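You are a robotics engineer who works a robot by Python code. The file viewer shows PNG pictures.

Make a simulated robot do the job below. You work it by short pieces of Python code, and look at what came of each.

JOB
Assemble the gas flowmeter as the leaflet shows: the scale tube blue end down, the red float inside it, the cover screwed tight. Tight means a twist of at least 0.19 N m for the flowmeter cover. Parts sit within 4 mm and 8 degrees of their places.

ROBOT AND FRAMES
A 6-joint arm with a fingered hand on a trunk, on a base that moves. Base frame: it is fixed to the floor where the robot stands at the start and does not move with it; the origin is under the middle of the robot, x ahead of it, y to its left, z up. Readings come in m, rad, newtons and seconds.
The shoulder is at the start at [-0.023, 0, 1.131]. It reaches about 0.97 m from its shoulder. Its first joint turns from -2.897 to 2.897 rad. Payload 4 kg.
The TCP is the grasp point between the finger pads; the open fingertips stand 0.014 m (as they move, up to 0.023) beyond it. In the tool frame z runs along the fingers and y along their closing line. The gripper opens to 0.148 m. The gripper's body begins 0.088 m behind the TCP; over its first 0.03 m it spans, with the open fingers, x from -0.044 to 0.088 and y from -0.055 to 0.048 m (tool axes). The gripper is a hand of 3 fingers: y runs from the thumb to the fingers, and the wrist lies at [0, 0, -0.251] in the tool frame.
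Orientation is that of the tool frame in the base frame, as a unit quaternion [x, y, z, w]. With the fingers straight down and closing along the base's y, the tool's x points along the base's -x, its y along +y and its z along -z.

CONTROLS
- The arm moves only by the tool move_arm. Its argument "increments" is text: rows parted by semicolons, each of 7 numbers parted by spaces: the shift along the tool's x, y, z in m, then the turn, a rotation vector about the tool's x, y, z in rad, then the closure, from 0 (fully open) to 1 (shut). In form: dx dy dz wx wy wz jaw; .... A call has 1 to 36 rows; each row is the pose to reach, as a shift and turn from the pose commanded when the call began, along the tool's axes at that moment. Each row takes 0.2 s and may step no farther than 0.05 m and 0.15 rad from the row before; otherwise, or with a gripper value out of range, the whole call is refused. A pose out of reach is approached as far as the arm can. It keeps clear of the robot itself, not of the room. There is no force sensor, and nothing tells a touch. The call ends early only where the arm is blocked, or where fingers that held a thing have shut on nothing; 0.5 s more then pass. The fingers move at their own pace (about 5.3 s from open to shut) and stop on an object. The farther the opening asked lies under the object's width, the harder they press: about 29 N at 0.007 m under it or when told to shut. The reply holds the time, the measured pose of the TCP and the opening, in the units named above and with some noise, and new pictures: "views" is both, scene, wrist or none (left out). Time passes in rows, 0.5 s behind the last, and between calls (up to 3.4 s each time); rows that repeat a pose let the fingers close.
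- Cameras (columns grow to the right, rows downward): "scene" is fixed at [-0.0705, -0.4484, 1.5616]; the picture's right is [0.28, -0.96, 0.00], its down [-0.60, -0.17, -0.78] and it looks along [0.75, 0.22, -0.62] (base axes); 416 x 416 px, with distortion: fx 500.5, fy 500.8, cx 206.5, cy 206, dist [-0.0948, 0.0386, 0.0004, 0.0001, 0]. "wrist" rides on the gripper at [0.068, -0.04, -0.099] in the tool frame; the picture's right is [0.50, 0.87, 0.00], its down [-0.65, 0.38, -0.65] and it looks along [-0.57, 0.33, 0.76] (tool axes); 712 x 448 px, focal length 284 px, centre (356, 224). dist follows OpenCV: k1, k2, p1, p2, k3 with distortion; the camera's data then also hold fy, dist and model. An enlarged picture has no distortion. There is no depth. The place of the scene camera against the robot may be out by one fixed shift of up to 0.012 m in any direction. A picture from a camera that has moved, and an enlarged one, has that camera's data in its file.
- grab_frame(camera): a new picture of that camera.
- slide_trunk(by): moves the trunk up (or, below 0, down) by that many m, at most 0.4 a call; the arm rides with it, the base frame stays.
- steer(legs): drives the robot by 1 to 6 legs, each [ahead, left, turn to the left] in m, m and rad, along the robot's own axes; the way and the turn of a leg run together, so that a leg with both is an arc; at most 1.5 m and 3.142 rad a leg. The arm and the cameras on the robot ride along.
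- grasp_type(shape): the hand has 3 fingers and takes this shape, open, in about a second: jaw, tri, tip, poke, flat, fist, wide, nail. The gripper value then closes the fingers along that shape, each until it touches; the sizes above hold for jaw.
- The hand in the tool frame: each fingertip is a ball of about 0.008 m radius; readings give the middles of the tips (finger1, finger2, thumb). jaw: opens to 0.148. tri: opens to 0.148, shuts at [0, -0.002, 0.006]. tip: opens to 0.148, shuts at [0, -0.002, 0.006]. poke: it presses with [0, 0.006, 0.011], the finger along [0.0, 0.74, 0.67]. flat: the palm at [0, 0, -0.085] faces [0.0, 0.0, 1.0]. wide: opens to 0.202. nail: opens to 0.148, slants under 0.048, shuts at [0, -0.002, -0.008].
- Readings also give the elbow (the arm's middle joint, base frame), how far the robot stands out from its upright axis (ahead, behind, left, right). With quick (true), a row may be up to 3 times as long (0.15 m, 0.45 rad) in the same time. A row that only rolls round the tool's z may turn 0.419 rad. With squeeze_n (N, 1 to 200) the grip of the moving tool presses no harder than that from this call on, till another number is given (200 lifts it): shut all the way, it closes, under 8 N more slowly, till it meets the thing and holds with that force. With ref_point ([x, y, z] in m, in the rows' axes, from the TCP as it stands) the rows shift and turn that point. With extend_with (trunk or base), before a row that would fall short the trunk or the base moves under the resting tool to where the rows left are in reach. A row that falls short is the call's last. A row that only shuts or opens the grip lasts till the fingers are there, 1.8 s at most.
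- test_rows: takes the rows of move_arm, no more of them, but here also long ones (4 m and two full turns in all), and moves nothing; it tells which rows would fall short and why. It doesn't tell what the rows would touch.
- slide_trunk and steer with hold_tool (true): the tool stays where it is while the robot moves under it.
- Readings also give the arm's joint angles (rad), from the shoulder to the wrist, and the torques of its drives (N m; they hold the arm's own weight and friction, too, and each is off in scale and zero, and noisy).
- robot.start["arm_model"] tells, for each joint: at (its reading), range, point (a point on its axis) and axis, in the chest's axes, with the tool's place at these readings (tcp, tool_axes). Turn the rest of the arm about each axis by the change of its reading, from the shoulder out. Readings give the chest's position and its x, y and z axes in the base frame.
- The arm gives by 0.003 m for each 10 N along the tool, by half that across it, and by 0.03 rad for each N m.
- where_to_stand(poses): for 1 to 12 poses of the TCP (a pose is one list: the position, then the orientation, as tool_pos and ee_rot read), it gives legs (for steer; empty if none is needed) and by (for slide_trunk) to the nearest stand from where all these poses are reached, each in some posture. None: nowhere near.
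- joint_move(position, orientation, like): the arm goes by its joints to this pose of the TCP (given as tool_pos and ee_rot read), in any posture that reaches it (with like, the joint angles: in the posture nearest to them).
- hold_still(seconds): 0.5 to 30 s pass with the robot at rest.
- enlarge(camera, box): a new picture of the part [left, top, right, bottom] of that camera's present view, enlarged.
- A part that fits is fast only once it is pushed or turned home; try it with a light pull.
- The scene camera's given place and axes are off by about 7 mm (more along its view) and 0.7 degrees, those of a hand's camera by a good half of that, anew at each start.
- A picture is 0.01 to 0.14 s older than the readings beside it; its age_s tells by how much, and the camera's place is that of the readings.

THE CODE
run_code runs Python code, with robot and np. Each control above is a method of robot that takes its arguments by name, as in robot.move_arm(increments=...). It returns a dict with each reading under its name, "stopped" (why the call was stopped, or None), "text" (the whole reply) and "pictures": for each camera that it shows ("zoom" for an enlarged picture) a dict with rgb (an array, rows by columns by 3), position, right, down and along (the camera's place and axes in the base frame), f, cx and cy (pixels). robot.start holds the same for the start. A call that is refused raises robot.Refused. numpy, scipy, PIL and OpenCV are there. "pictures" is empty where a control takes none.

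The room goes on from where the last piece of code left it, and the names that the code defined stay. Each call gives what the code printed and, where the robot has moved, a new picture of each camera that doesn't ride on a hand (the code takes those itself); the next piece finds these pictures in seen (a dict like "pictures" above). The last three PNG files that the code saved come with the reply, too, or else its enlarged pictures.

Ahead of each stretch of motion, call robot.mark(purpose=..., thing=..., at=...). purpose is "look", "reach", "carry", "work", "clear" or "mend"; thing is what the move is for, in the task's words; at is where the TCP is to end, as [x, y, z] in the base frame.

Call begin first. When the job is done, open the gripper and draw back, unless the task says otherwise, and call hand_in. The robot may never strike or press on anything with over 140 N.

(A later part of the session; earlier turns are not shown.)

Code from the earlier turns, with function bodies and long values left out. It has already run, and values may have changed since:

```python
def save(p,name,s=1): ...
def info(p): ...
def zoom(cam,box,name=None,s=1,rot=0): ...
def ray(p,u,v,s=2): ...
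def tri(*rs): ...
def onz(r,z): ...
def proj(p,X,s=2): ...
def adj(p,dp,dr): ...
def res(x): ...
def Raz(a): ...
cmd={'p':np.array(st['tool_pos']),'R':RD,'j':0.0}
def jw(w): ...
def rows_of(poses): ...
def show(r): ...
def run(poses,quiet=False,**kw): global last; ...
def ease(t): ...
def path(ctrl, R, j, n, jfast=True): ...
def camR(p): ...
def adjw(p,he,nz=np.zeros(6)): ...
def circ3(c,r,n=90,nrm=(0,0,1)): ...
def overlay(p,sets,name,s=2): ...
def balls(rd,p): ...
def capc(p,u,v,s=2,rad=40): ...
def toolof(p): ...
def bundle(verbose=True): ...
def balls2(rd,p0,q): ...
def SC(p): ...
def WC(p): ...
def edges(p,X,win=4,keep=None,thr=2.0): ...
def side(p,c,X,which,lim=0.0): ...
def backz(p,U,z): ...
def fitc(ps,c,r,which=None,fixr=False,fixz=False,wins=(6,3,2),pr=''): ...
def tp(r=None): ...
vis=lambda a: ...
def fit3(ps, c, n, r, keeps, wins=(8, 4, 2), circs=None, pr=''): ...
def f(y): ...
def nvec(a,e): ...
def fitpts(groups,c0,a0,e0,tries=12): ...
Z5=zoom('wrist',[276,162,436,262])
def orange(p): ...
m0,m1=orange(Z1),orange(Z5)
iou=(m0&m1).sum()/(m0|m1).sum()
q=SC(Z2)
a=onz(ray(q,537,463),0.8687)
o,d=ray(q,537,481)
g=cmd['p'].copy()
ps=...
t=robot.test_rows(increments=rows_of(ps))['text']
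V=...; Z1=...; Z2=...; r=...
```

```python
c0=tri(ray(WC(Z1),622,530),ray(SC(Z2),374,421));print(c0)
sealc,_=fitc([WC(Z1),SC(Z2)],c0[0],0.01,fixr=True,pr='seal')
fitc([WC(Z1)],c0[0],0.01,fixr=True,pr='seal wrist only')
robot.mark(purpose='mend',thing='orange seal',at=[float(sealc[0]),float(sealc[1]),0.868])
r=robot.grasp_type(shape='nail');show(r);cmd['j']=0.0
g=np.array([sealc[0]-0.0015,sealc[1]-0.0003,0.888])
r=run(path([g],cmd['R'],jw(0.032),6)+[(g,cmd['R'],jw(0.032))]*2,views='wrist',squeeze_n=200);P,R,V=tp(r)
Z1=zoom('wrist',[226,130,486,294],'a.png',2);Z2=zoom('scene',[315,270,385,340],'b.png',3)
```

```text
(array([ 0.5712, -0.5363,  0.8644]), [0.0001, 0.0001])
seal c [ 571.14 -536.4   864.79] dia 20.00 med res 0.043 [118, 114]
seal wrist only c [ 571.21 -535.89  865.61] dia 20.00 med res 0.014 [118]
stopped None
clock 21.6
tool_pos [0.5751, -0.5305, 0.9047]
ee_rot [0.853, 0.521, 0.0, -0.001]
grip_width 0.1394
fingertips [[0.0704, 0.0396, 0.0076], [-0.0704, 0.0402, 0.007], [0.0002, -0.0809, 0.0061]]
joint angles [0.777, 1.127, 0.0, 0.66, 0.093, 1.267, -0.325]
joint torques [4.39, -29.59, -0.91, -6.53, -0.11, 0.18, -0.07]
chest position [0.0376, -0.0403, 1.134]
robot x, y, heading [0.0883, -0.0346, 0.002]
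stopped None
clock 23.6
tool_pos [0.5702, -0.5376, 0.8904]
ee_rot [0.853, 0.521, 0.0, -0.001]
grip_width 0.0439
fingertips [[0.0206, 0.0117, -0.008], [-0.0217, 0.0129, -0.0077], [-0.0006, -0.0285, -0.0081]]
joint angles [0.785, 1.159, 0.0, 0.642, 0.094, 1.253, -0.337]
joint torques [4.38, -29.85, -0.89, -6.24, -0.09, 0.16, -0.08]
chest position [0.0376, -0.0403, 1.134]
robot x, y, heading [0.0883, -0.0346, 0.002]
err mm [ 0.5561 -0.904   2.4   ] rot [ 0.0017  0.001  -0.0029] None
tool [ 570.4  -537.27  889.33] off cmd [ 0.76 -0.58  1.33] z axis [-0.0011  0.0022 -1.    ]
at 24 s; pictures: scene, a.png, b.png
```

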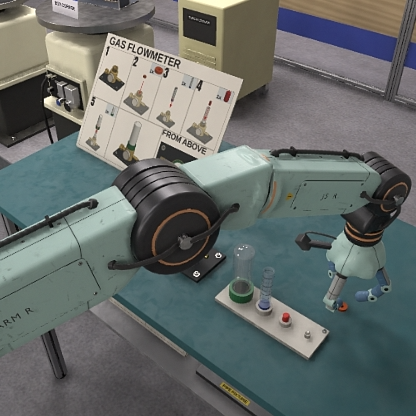

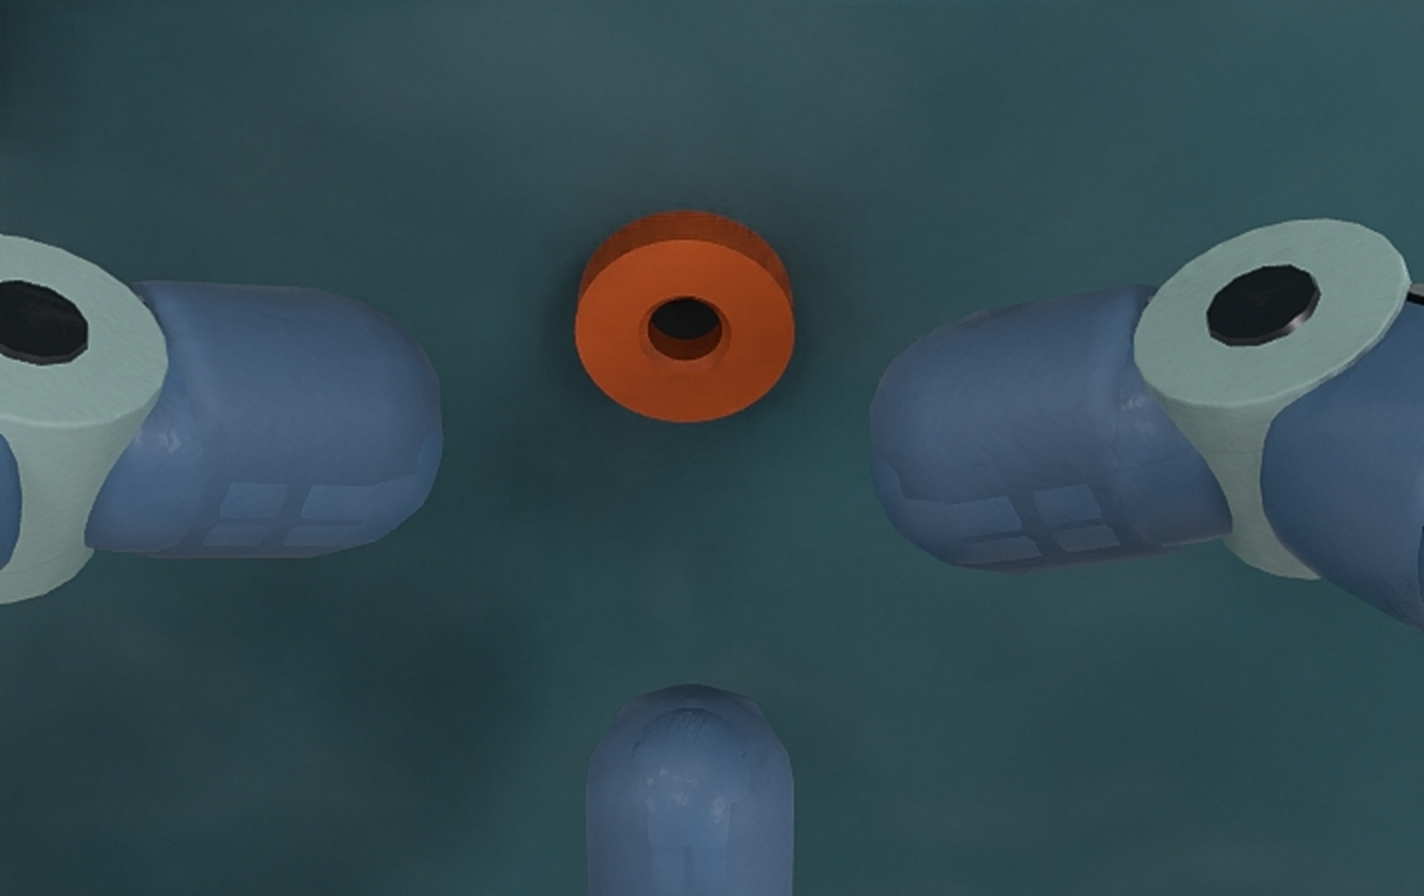

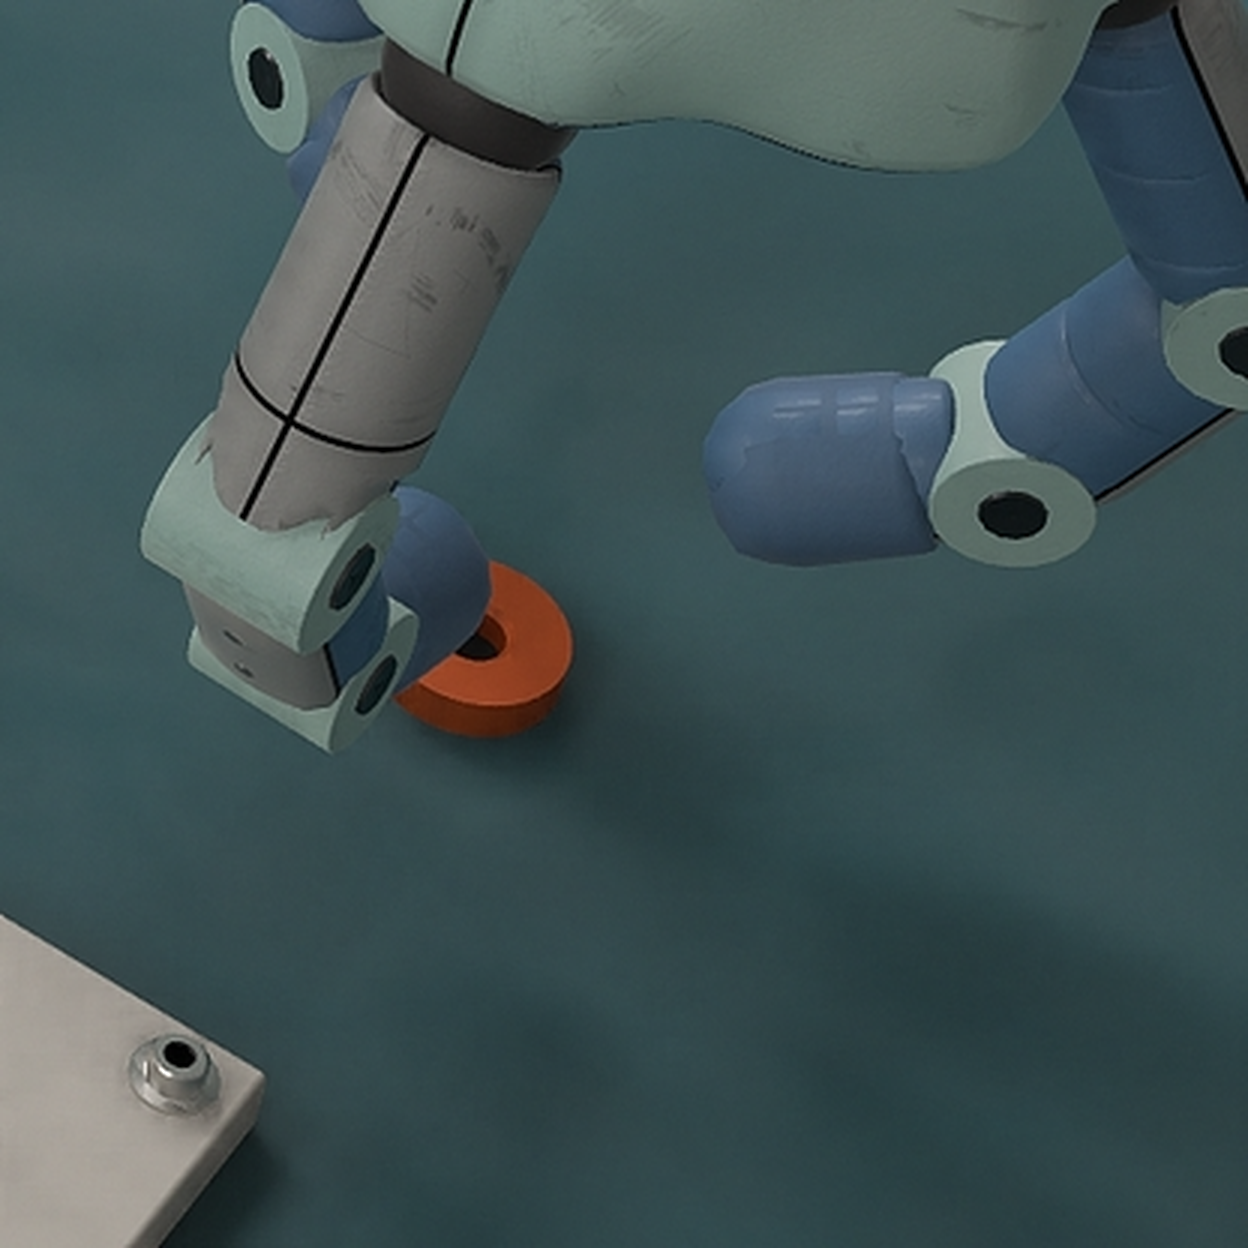

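```python
qa,qb=WC(Z1),SC(Z2);overlay(qb,balls2(r,V,qb),'c.png',3)
g=np.array([0.5722,-0.5368,0.8595])
r=run(path([g+[0,0,0.006],g],cmd['R'],jw(0.026),7),views='wrist');P,R,V=tp(r)
Z1=zoom('wrist',[226,150,486,314],'a.png',2);Z2=zoom('scene',[315,275,385,345],'b.png',3)
c,_=fitc([WC(Z1)],sealc,0.01,fixr=True,wins=(12,4,2),pr='seal');print(R.T@(c-P))
```

```text
stopped None
clock 25.4
tool_pos [0.5719, -0.5372, 0.8611]
ee_rot [0.853, 0.521, 0.0, -0.001]
grip_width 0.0259
fingertips [[0.0174, 0.0107, -0.0076], [-0.0178, 0.0096, -0.0083], [0.0003, -0.0212, -0.0077]]
joint angles [0.78, 1.206, 0.0, 0.628, 0.094, 1.22, -0.333]
joint torques [4.13, -29.45, -0.94, -6.64, -0.12, 0.22, 0.0]
chest position [0.0376, -0.0403, 1.134]
robot x, y, heading [0.0883, -0.0346, 0.002]
err mm [-0.3 -0.4  1.6] rot [ 0.0017  0.001  -0.0029] None
tool [ 572.12 -535.67  860.14] off cmd [-0.08  1.13  0.64] z axis [-0.0008  0.0032 -1.    ]
seal c [ 570.24 -535.54  865.15] dia 20.00 med res 0.005 [116]
[-0.0007 -0.0017 -0.005 ]
at 25 s; pictures: scene, c.png, a.png, b.png
```

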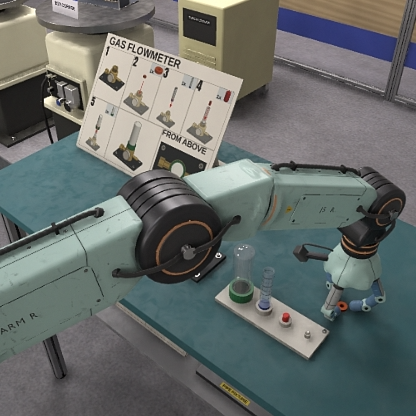

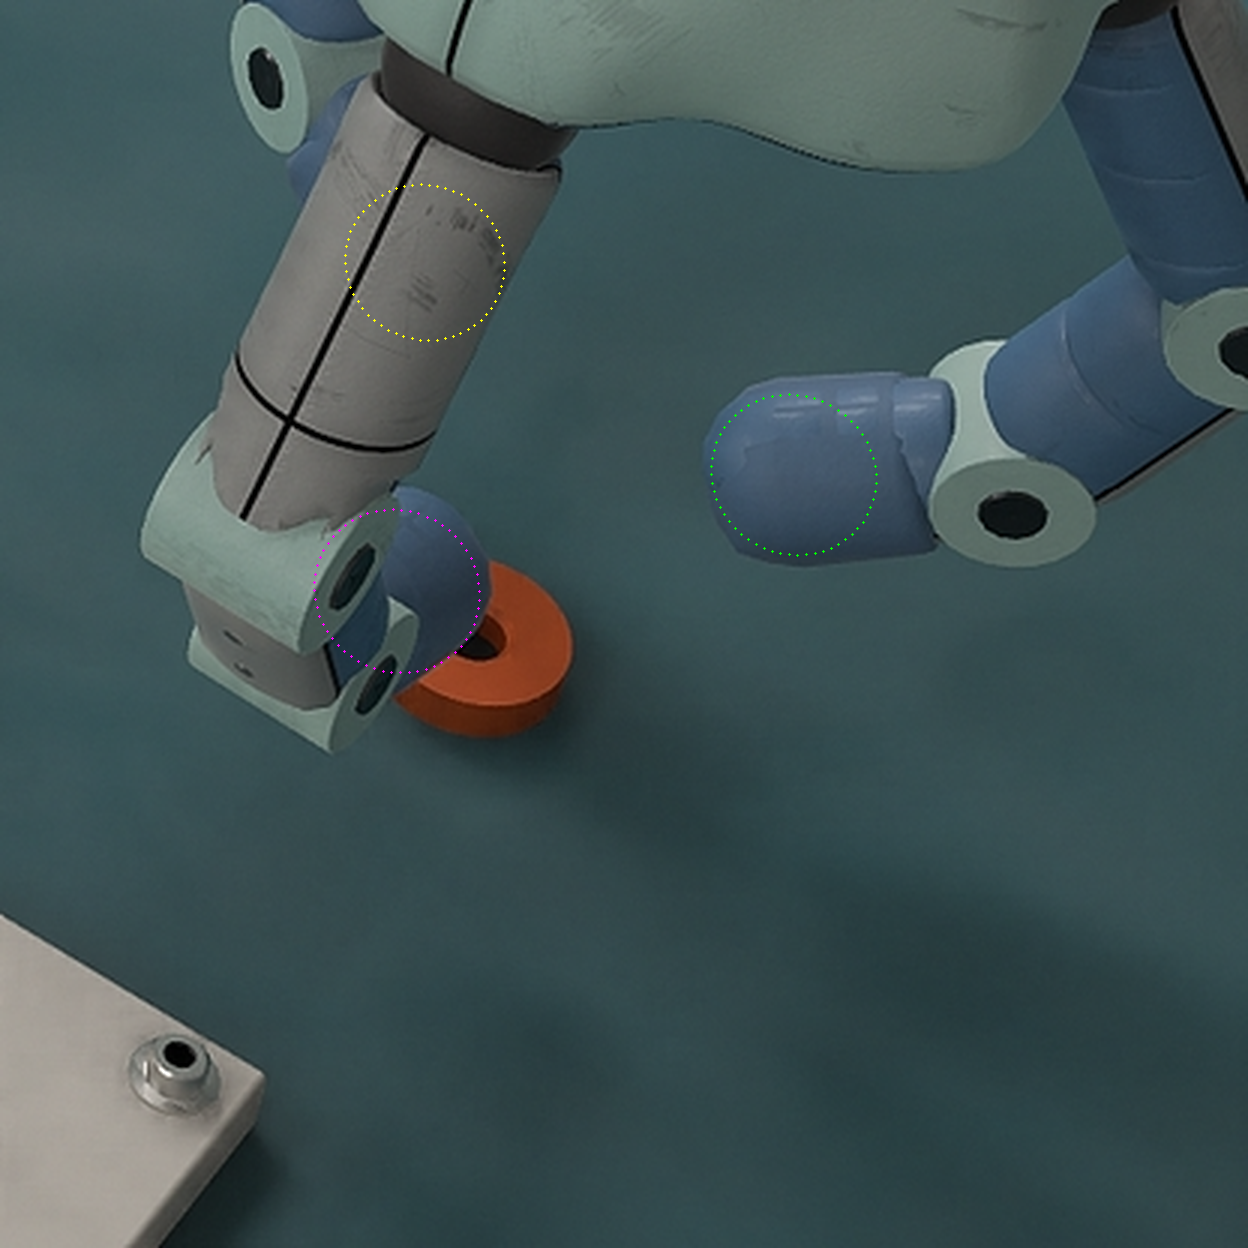

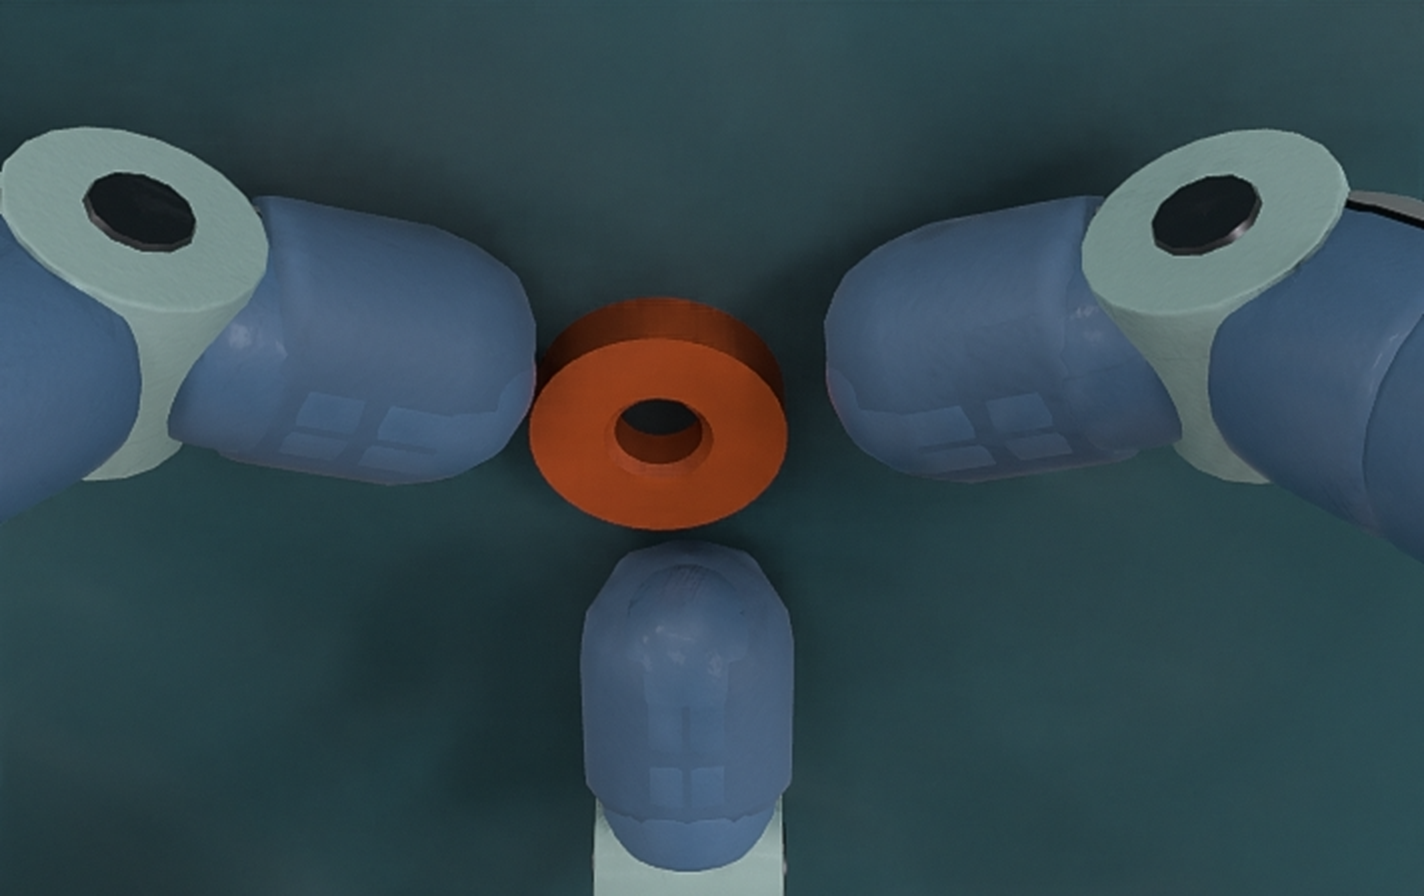

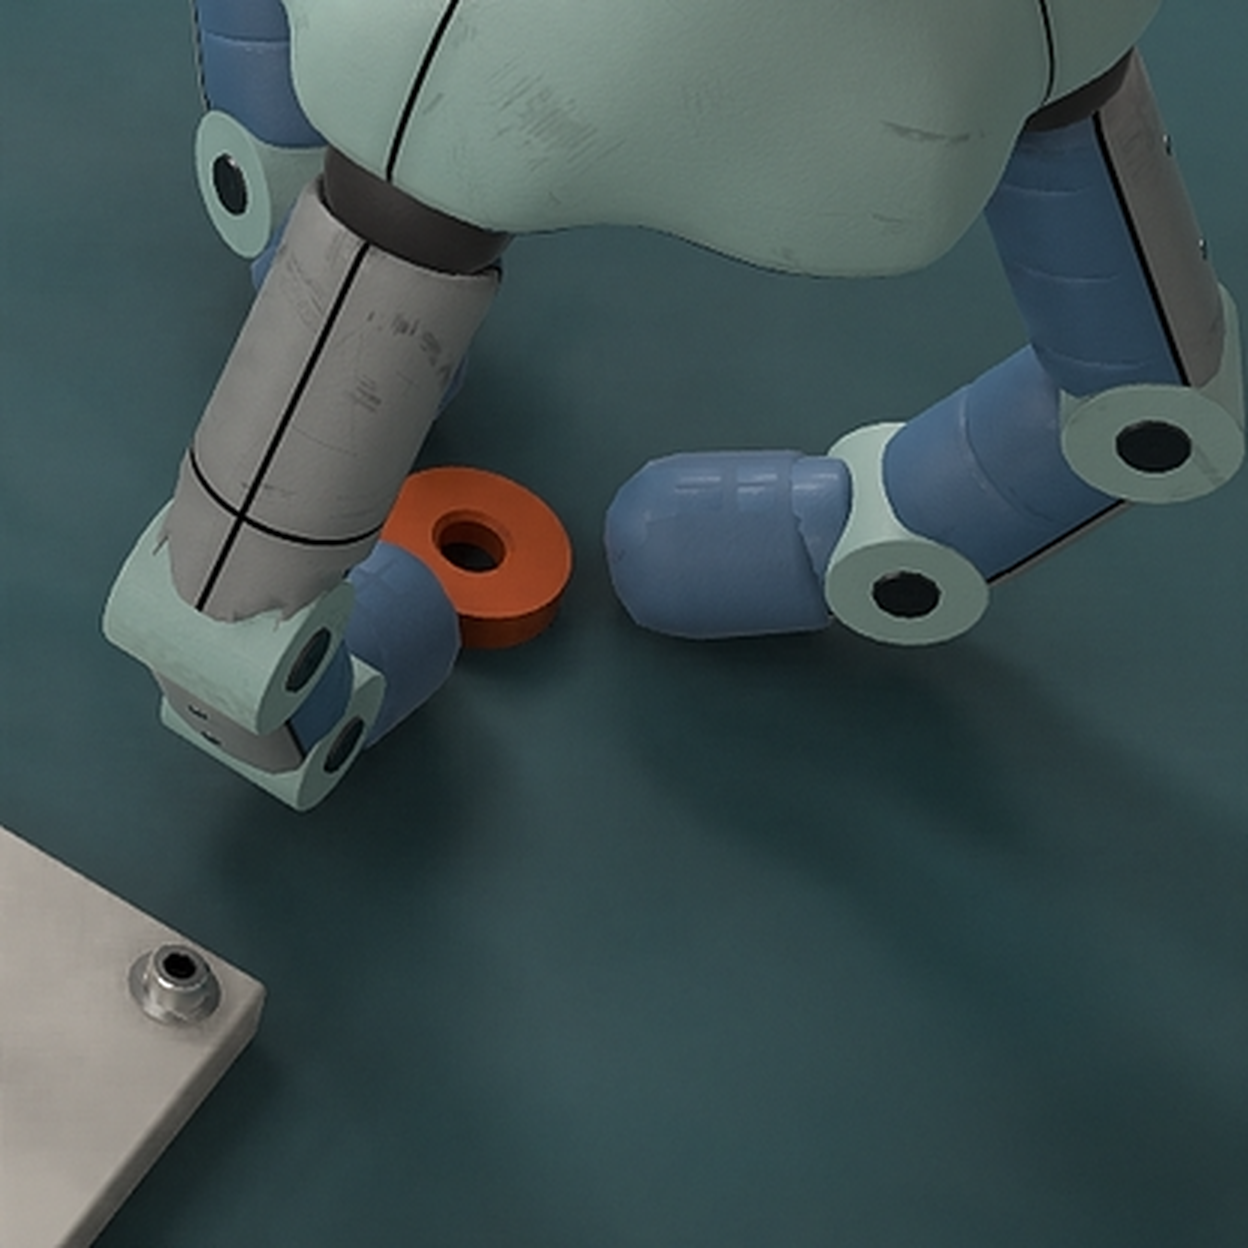

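```python
g=cmd['p']+cmd['R'].apply([-0.0006,-0.001,0.0025])
r=run(path([g],cmd['R'],cmd['j'],2),views='wrist');P,R,V=tp(r)
Z1=zoom('wrist',[226,150,486,314],'a.png',2);Z2=zoom('scene',[315,275,385,345],'b.png',3)
c,_=fitc([WC(Z1)],sealc,0.01,fixr=True,wins=(12,4,2),pr='seal');print(R.T@(c-P))
```

```text
stopped None
clock 26.0
tool_pos [0.5734, -0.5371, 0.8599]
ee_rot [0.853, 0.521, 0.0, -0.001]
grip_width 0.0266
fingertips [[0.0174, 0.0107, -0.0076], [-0.0178, 0.0096, -0.0083], [0.0003, -0.0212, -0.0077]]
joint angles [0.78, 1.208, 0.0, 0.63, 0.096, 1.216, -0.335]
joint torques [5.64, -26.74, -0.95, -4.71, -0.34, 0.27, -0.12]
chest position [0.0375, -0.0401, 1.1341]
robot x, y, heading [0.0883, -0.0346, 0.002]
err mm [ 2.3634 -0.2194  2.9   ] rot [ 0.0017  0.001  -0.0029] None
tool [ 573.3  -536.94  858.11] off cmd [ 2.26 -0.06  1.11] z axis [ 0.0012  0.0025 -1.    ]
seal c [ 571.28 -536.88  864.44] dia 20.00 med res 0.005 [118]
[-0.0008 -0.0018 -0.0063]
at 26 s; pictures: scene, a.png, b.png
```

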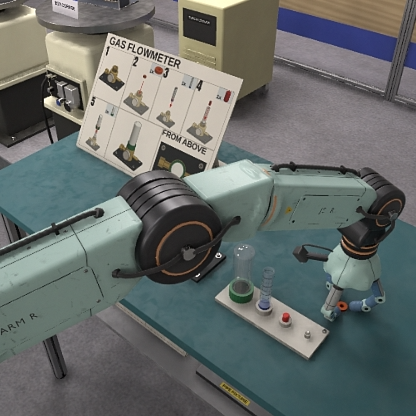

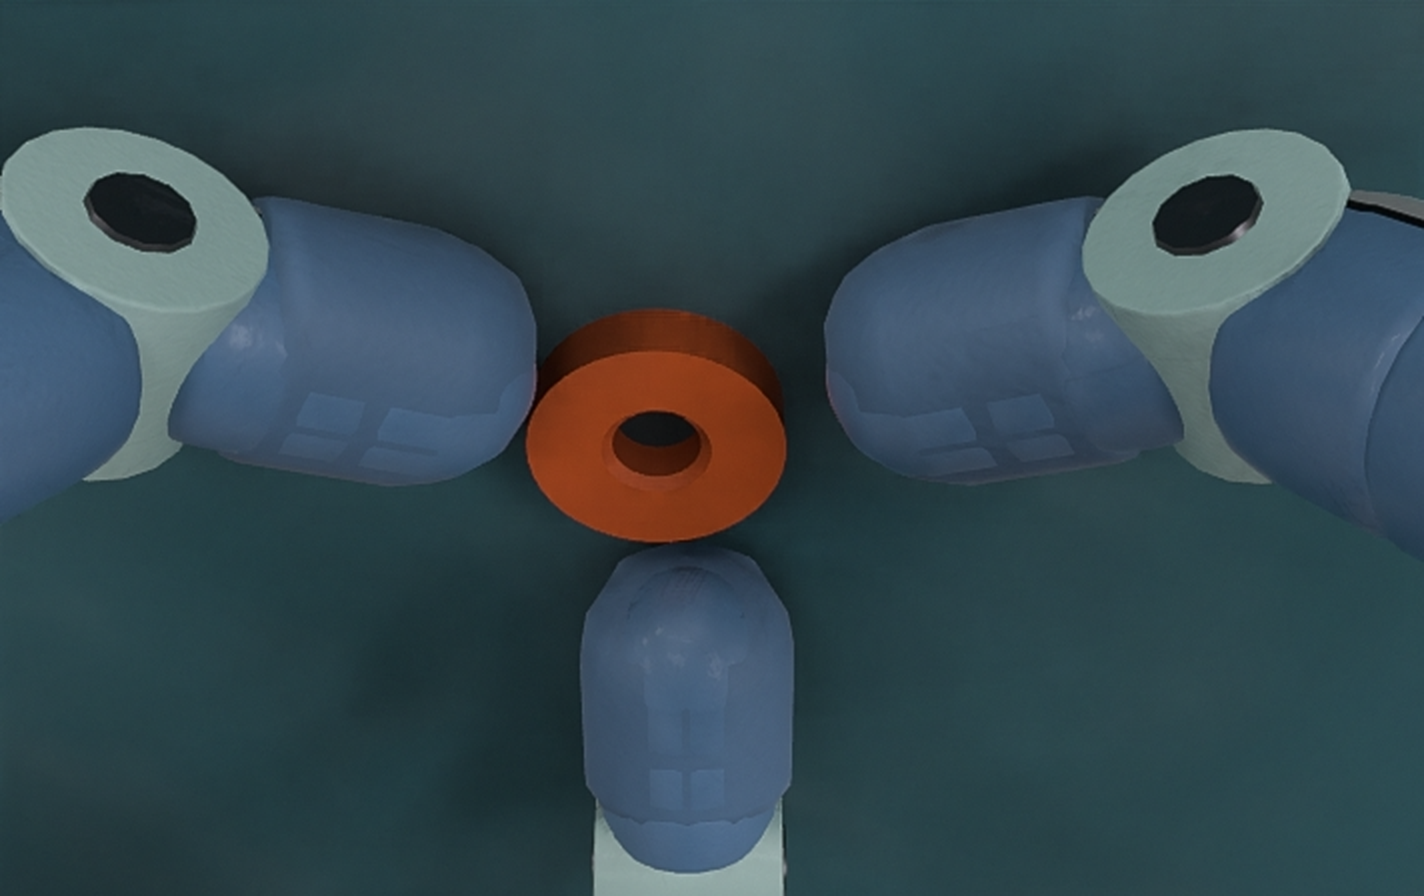

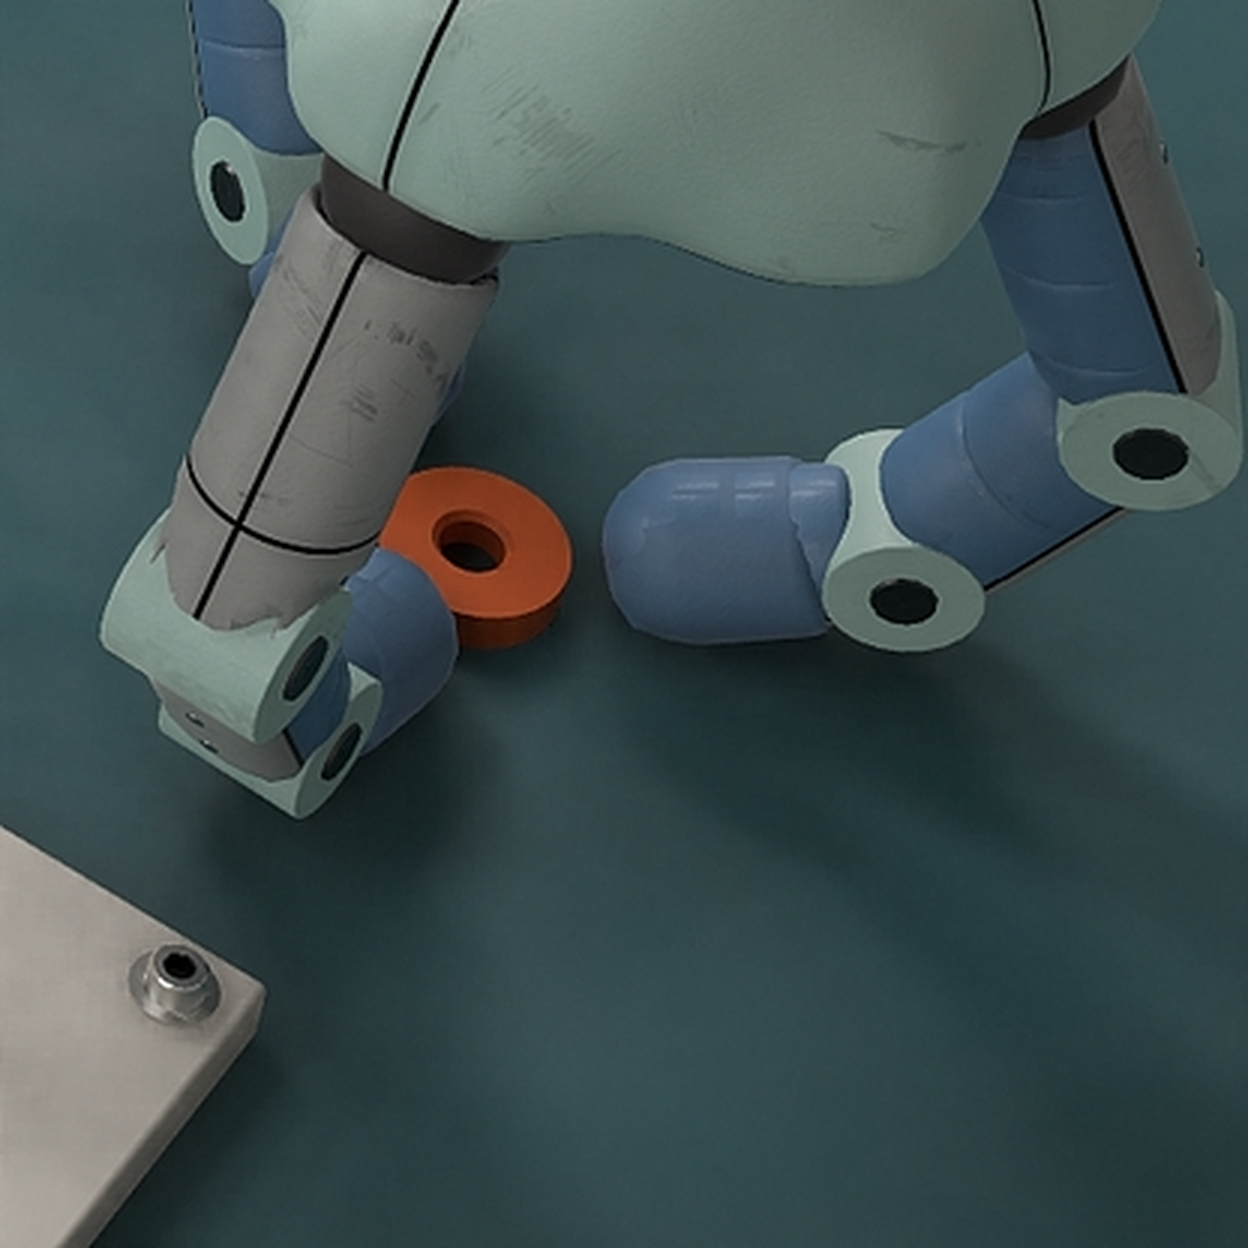

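```python
r=run([(cmd['p'],cmd['R'],1.0)],views='wrist',squeeze_n=5);P,R,V=tp(r)
Z1=zoom('wrist',[276,182,436,282],'a.png',2);Z2=zoom('scene',[320,282,370,332],'b.png',3)
c,_=fitc([WC(Z1)],P+R@[0,-0.001,-0.0063],0.01,vis,fixr=True,wins=(12,4,2),pr='seal');print(R.T@(c-P))
```

```text
stopped None
clock 27.3
tool_pos [0.5723, -0.5368, 0.8592]
ee_rot [0.853, 0.521, 0.0, -0.001]
grip_width 0.0162
fingertips [[0.0129, 0.0071, -0.0091], [-0.0126, 0.0075, -0.0093], [-0.0005, -0.0149, -0.009]]
joint angles [0.782, 1.208, 0.0, 0.632, 0.094, 1.215, -0.335]
joint torques [4.4, -27.79, -0.86, -4.97, -0.08, 0.22, -0.05]
chest position [0.0374, -0.0401, 1.134]
robot x, y, heading [0.0883, -0.0346, 0.002]
err mm [1.2634 0.0806 2.2   ] rot [ 0.0017  0.001  -0.0029] None
tool [ 571.82 -536.76  857.79] off cmd [0.78 0.12 0.79] z axis [-0.0015  0.0013 -1.    ]
seal c [ 571.97 -536.55  864.34] dia 20.00 med res 0.007 [41]
[ 0.0003  0.     -0.0065]
at 27 s; pictures: scene, a.png, b.png
```

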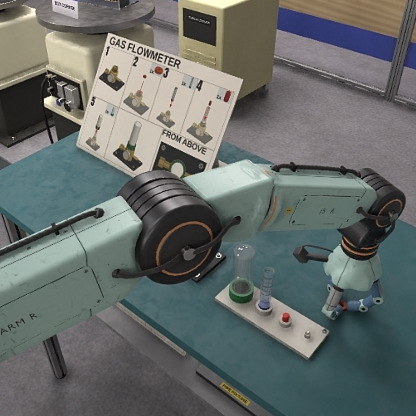

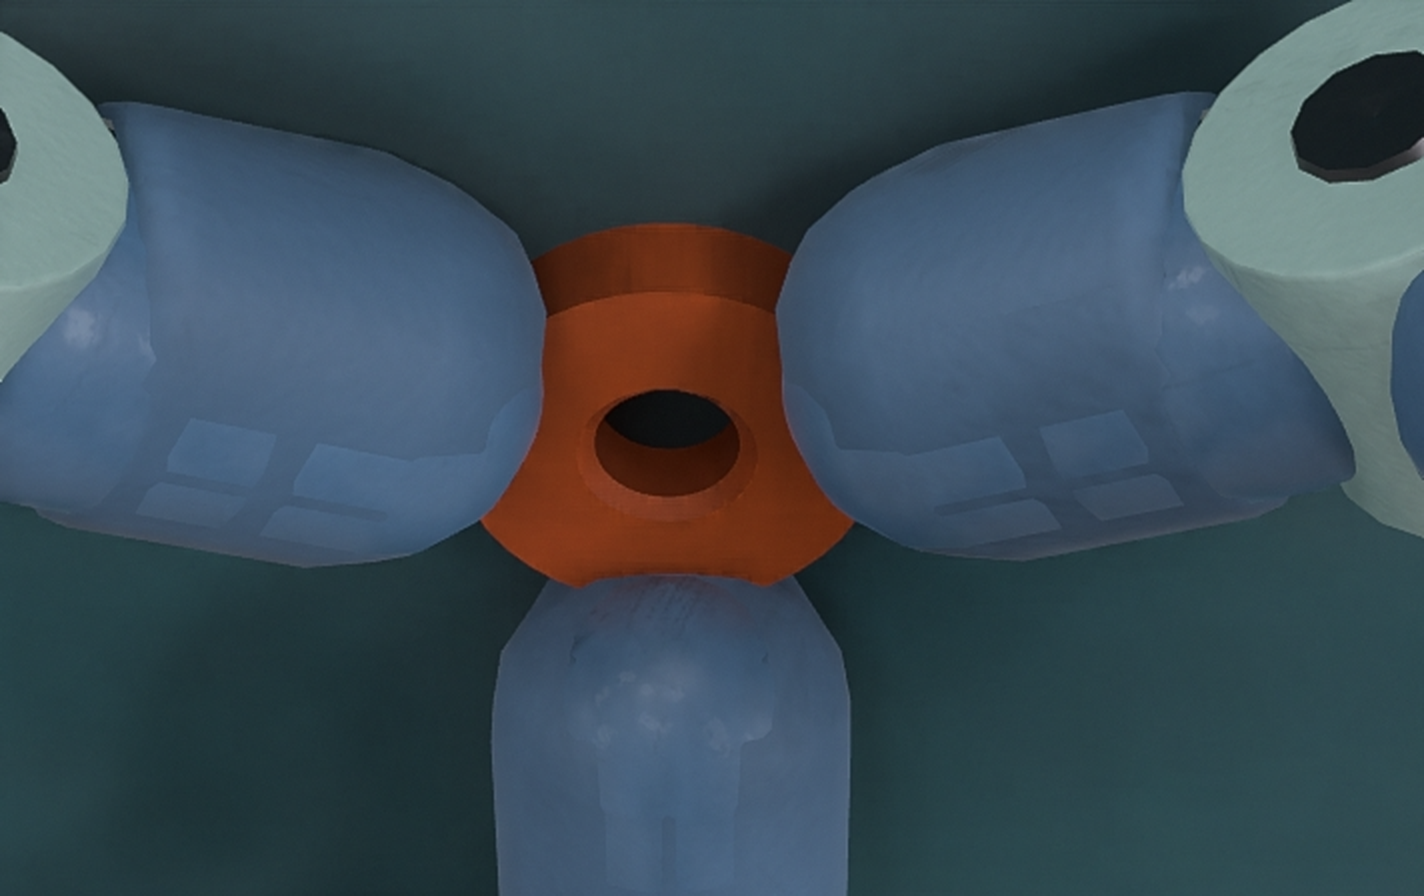

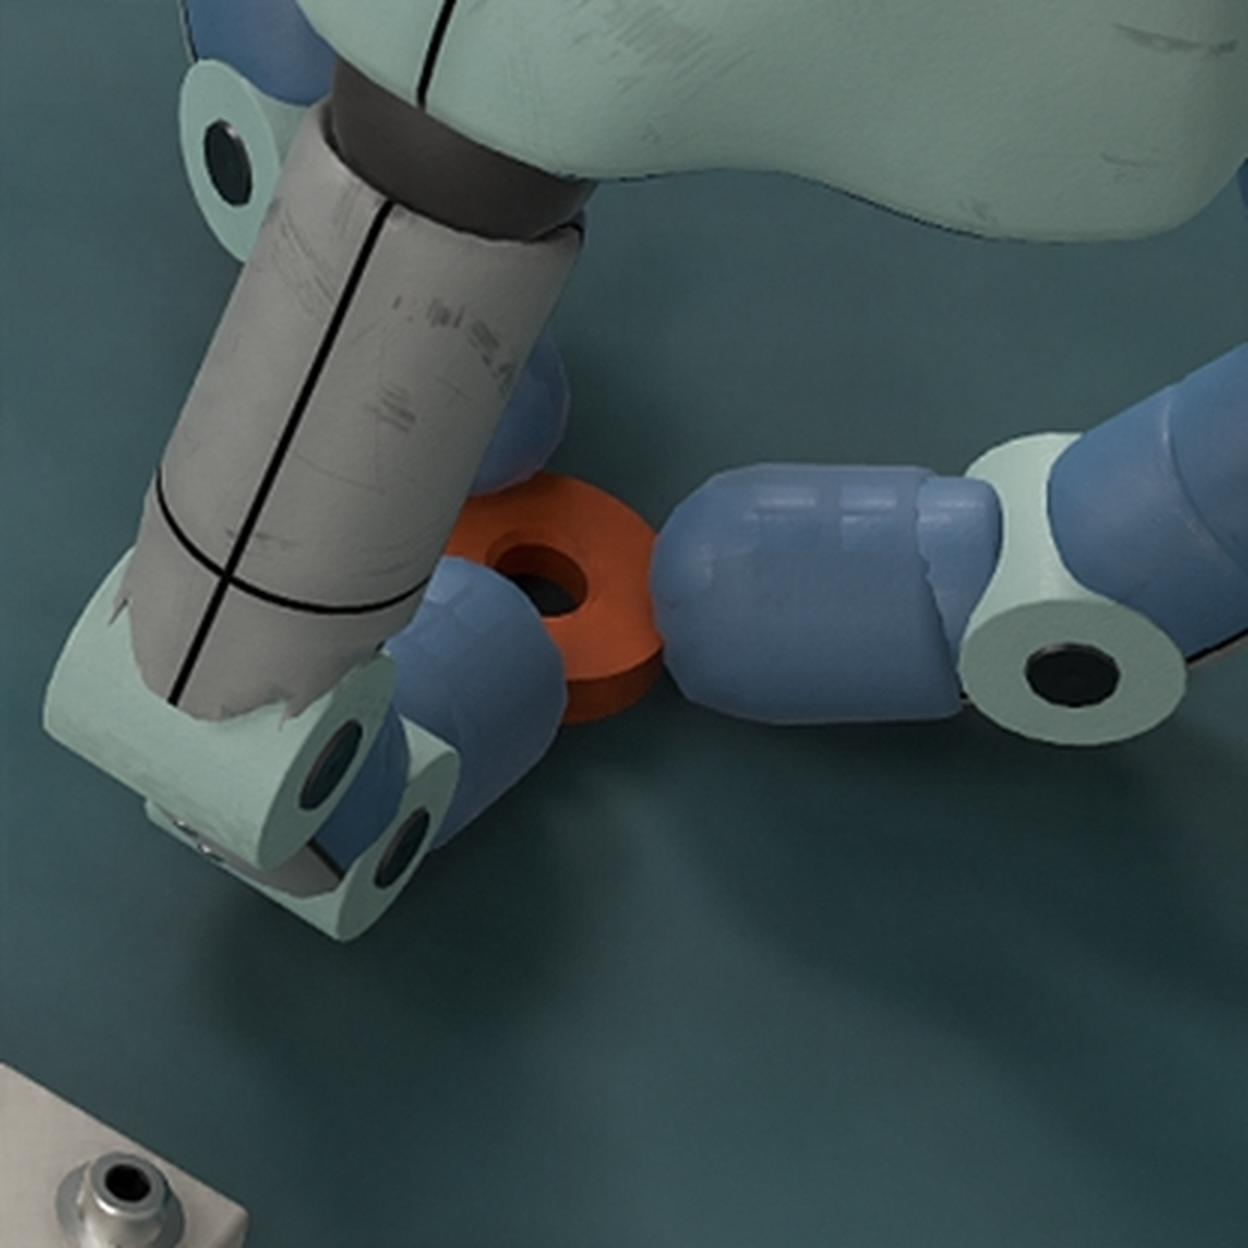

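```python
r=run(path([cmd['p']+[0,0,0.007]],cmd['R'],1.0,3),views='wrist');P,R,V=tp(r)
Z1=zoom('wrist',[276,182,436,282],'a.png',2);Z2=zoom('scene',[320,282,370,332],'b.png',3)
c,_=fitc([WC(Z1)],P+R@[0,0,-0.0063],0.01,vis,fixr=True,wins=(12,4,2),pr='seal');print(R.T@(c-P))
```

```text
stopped None
clock 28.2
tool_pos [0.572, -0.5366, 0.8646]
ee_rot [0.853, 0.521, 0.0, -0.001]
grip_width 0.0152
fingertips [[0.0129, 0.0071, -0.0091], [-0.0132, 0.007, -0.0095], [-0.0005, -0.0149, -0.009]]
joint angles [0.782, 1.201, 0.0, 0.632, 0.094, 1.222, -0.335]
joint torques [4.48, -29.68, -0.93, -6.35, -0.1, 0.24, -0.05]
chest position [0.0376, -0.0403, 1.134]
robot x, y, heading [0.0883, -0.0346, 0.002]
err mm [0.9634 0.2806 0.6   ] rot [ 0.0017  0.001  -0.0029] None
tool [ 571.4  -537.34  863.3 ] off cmd [ 0.36 -0.46 -0.7 ] z axis [-0.0014  0.0025 -1.    ]
seal c [ 571.52 -537.86  867.02] dia 20.00 med res 0.023 [22]
[-0.0004  0.0003 -0.0037]
at 28 s; pictures: scene, a.png, b.png
```

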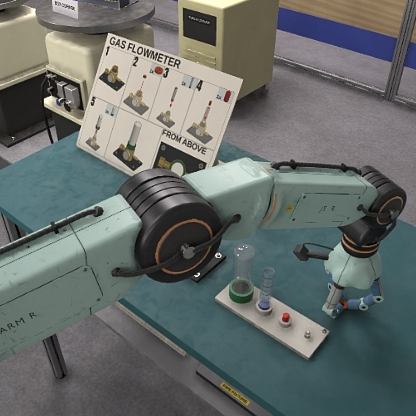

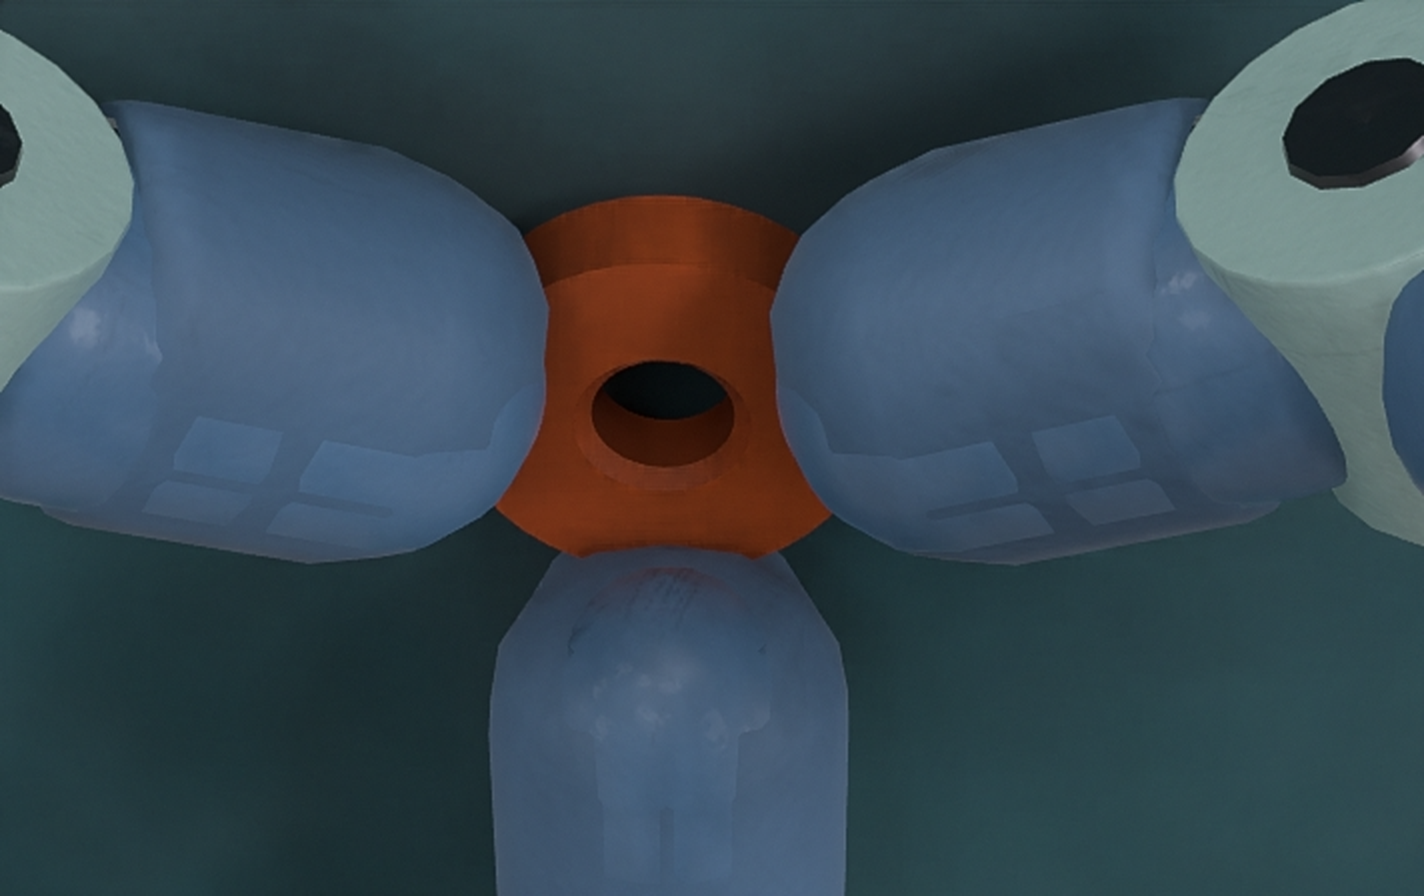

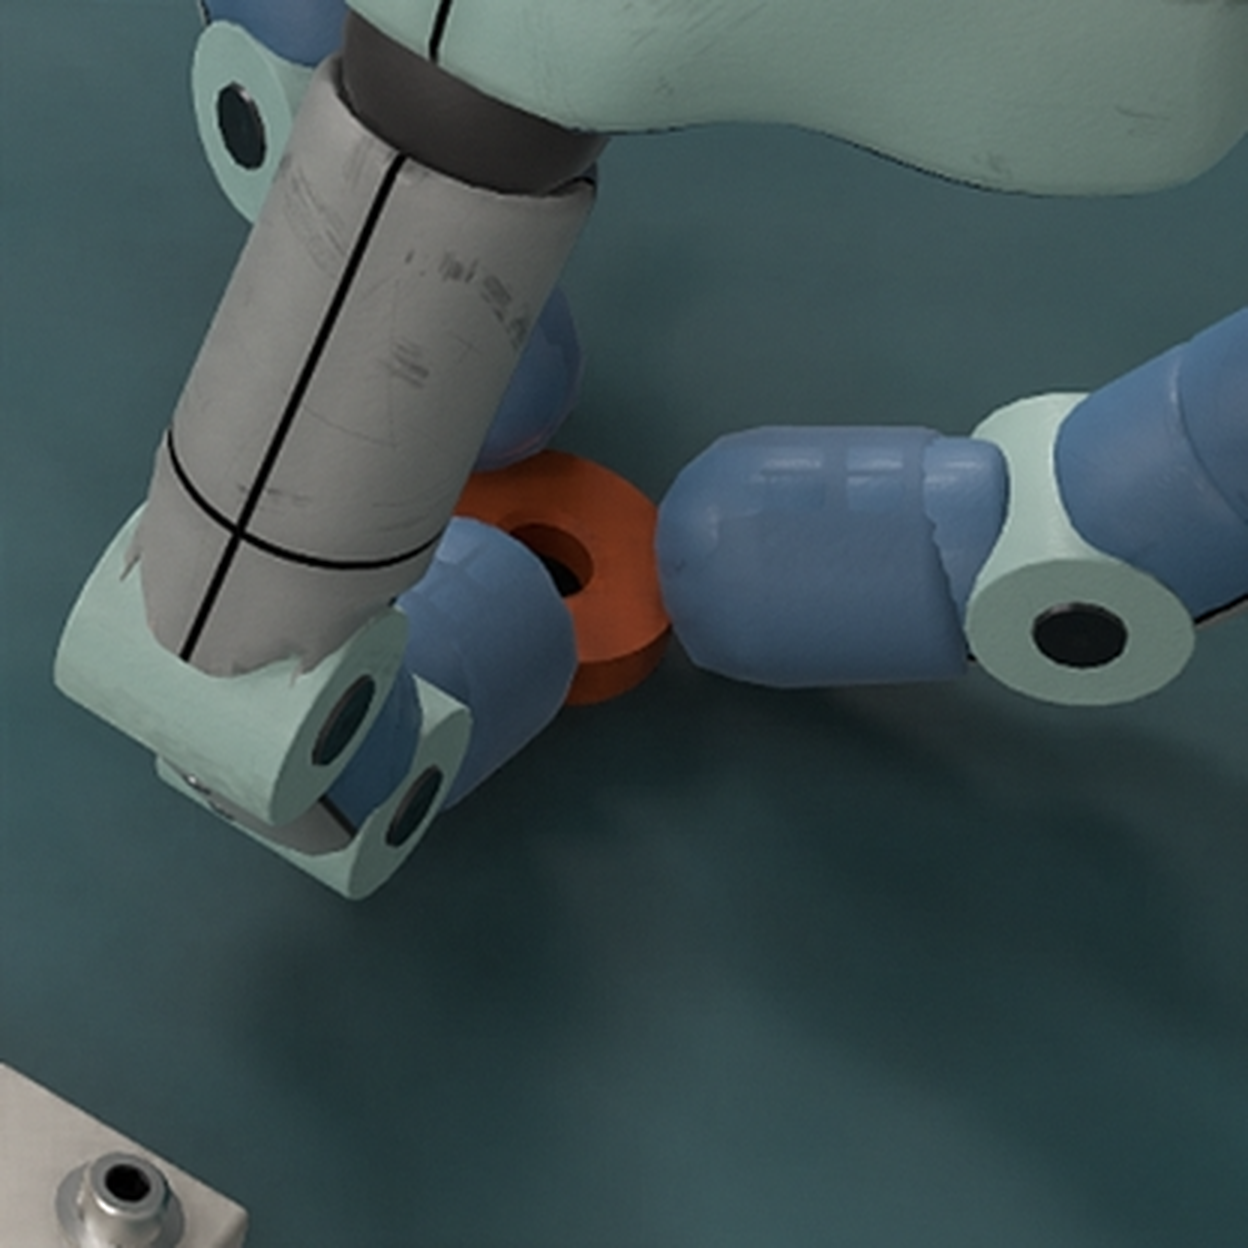

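```python
r=robot.hold_still(seconds=1.0);show(r);P,R,V=tp()
Z1=zoom('wrist',[276,182,436,282],'a.png',2);Z2=zoom('scene',[320,282,370,332],'b.png',3)
c,_=fitc([WC(Z1)],P+R@[0,0,-0.004],0.01,vis,fixr=True,wins=(12,4,2),pr='seal');print(R.T@(c-P))
```

```text
stopped None
clock 29.2
tool_pos [0.5721, -0.5367, 0.8647]
ee_rot [0.853, 0.521, 0.0, -0.001]
grip_width 0.0149
fingertips [[0.0129, 0.0071, -0.0091], [-0.0132, 0.007, -0.0095], [-0.0001, -0.0155, -0.0085]]
joint angles [0.782, 1.201, 0.0, 0.632, 0.094, 1.222, -0.335]
joint torques [4.43, -29.77, -0.74, -6.34, -0.09, 0.15, -0.05]
chest position [0.0376, -0.0403, 1.134]
robot x, y, heading [0.0883, -0.0346, 0.002]
tool [ 571.51 -537.35  863.4 ] off cmd [ 0.47 -0.47 -0.6 ] z axis [-0.0013  0.0024 -1.    ]
seal c [ 571.52 -536.82  867.99] dia 20.00 med res 0.038 [28]
[ 0.0005 -0.0002 -0.0046]
at 29 s; pictures: scene, a.png, b.png
```

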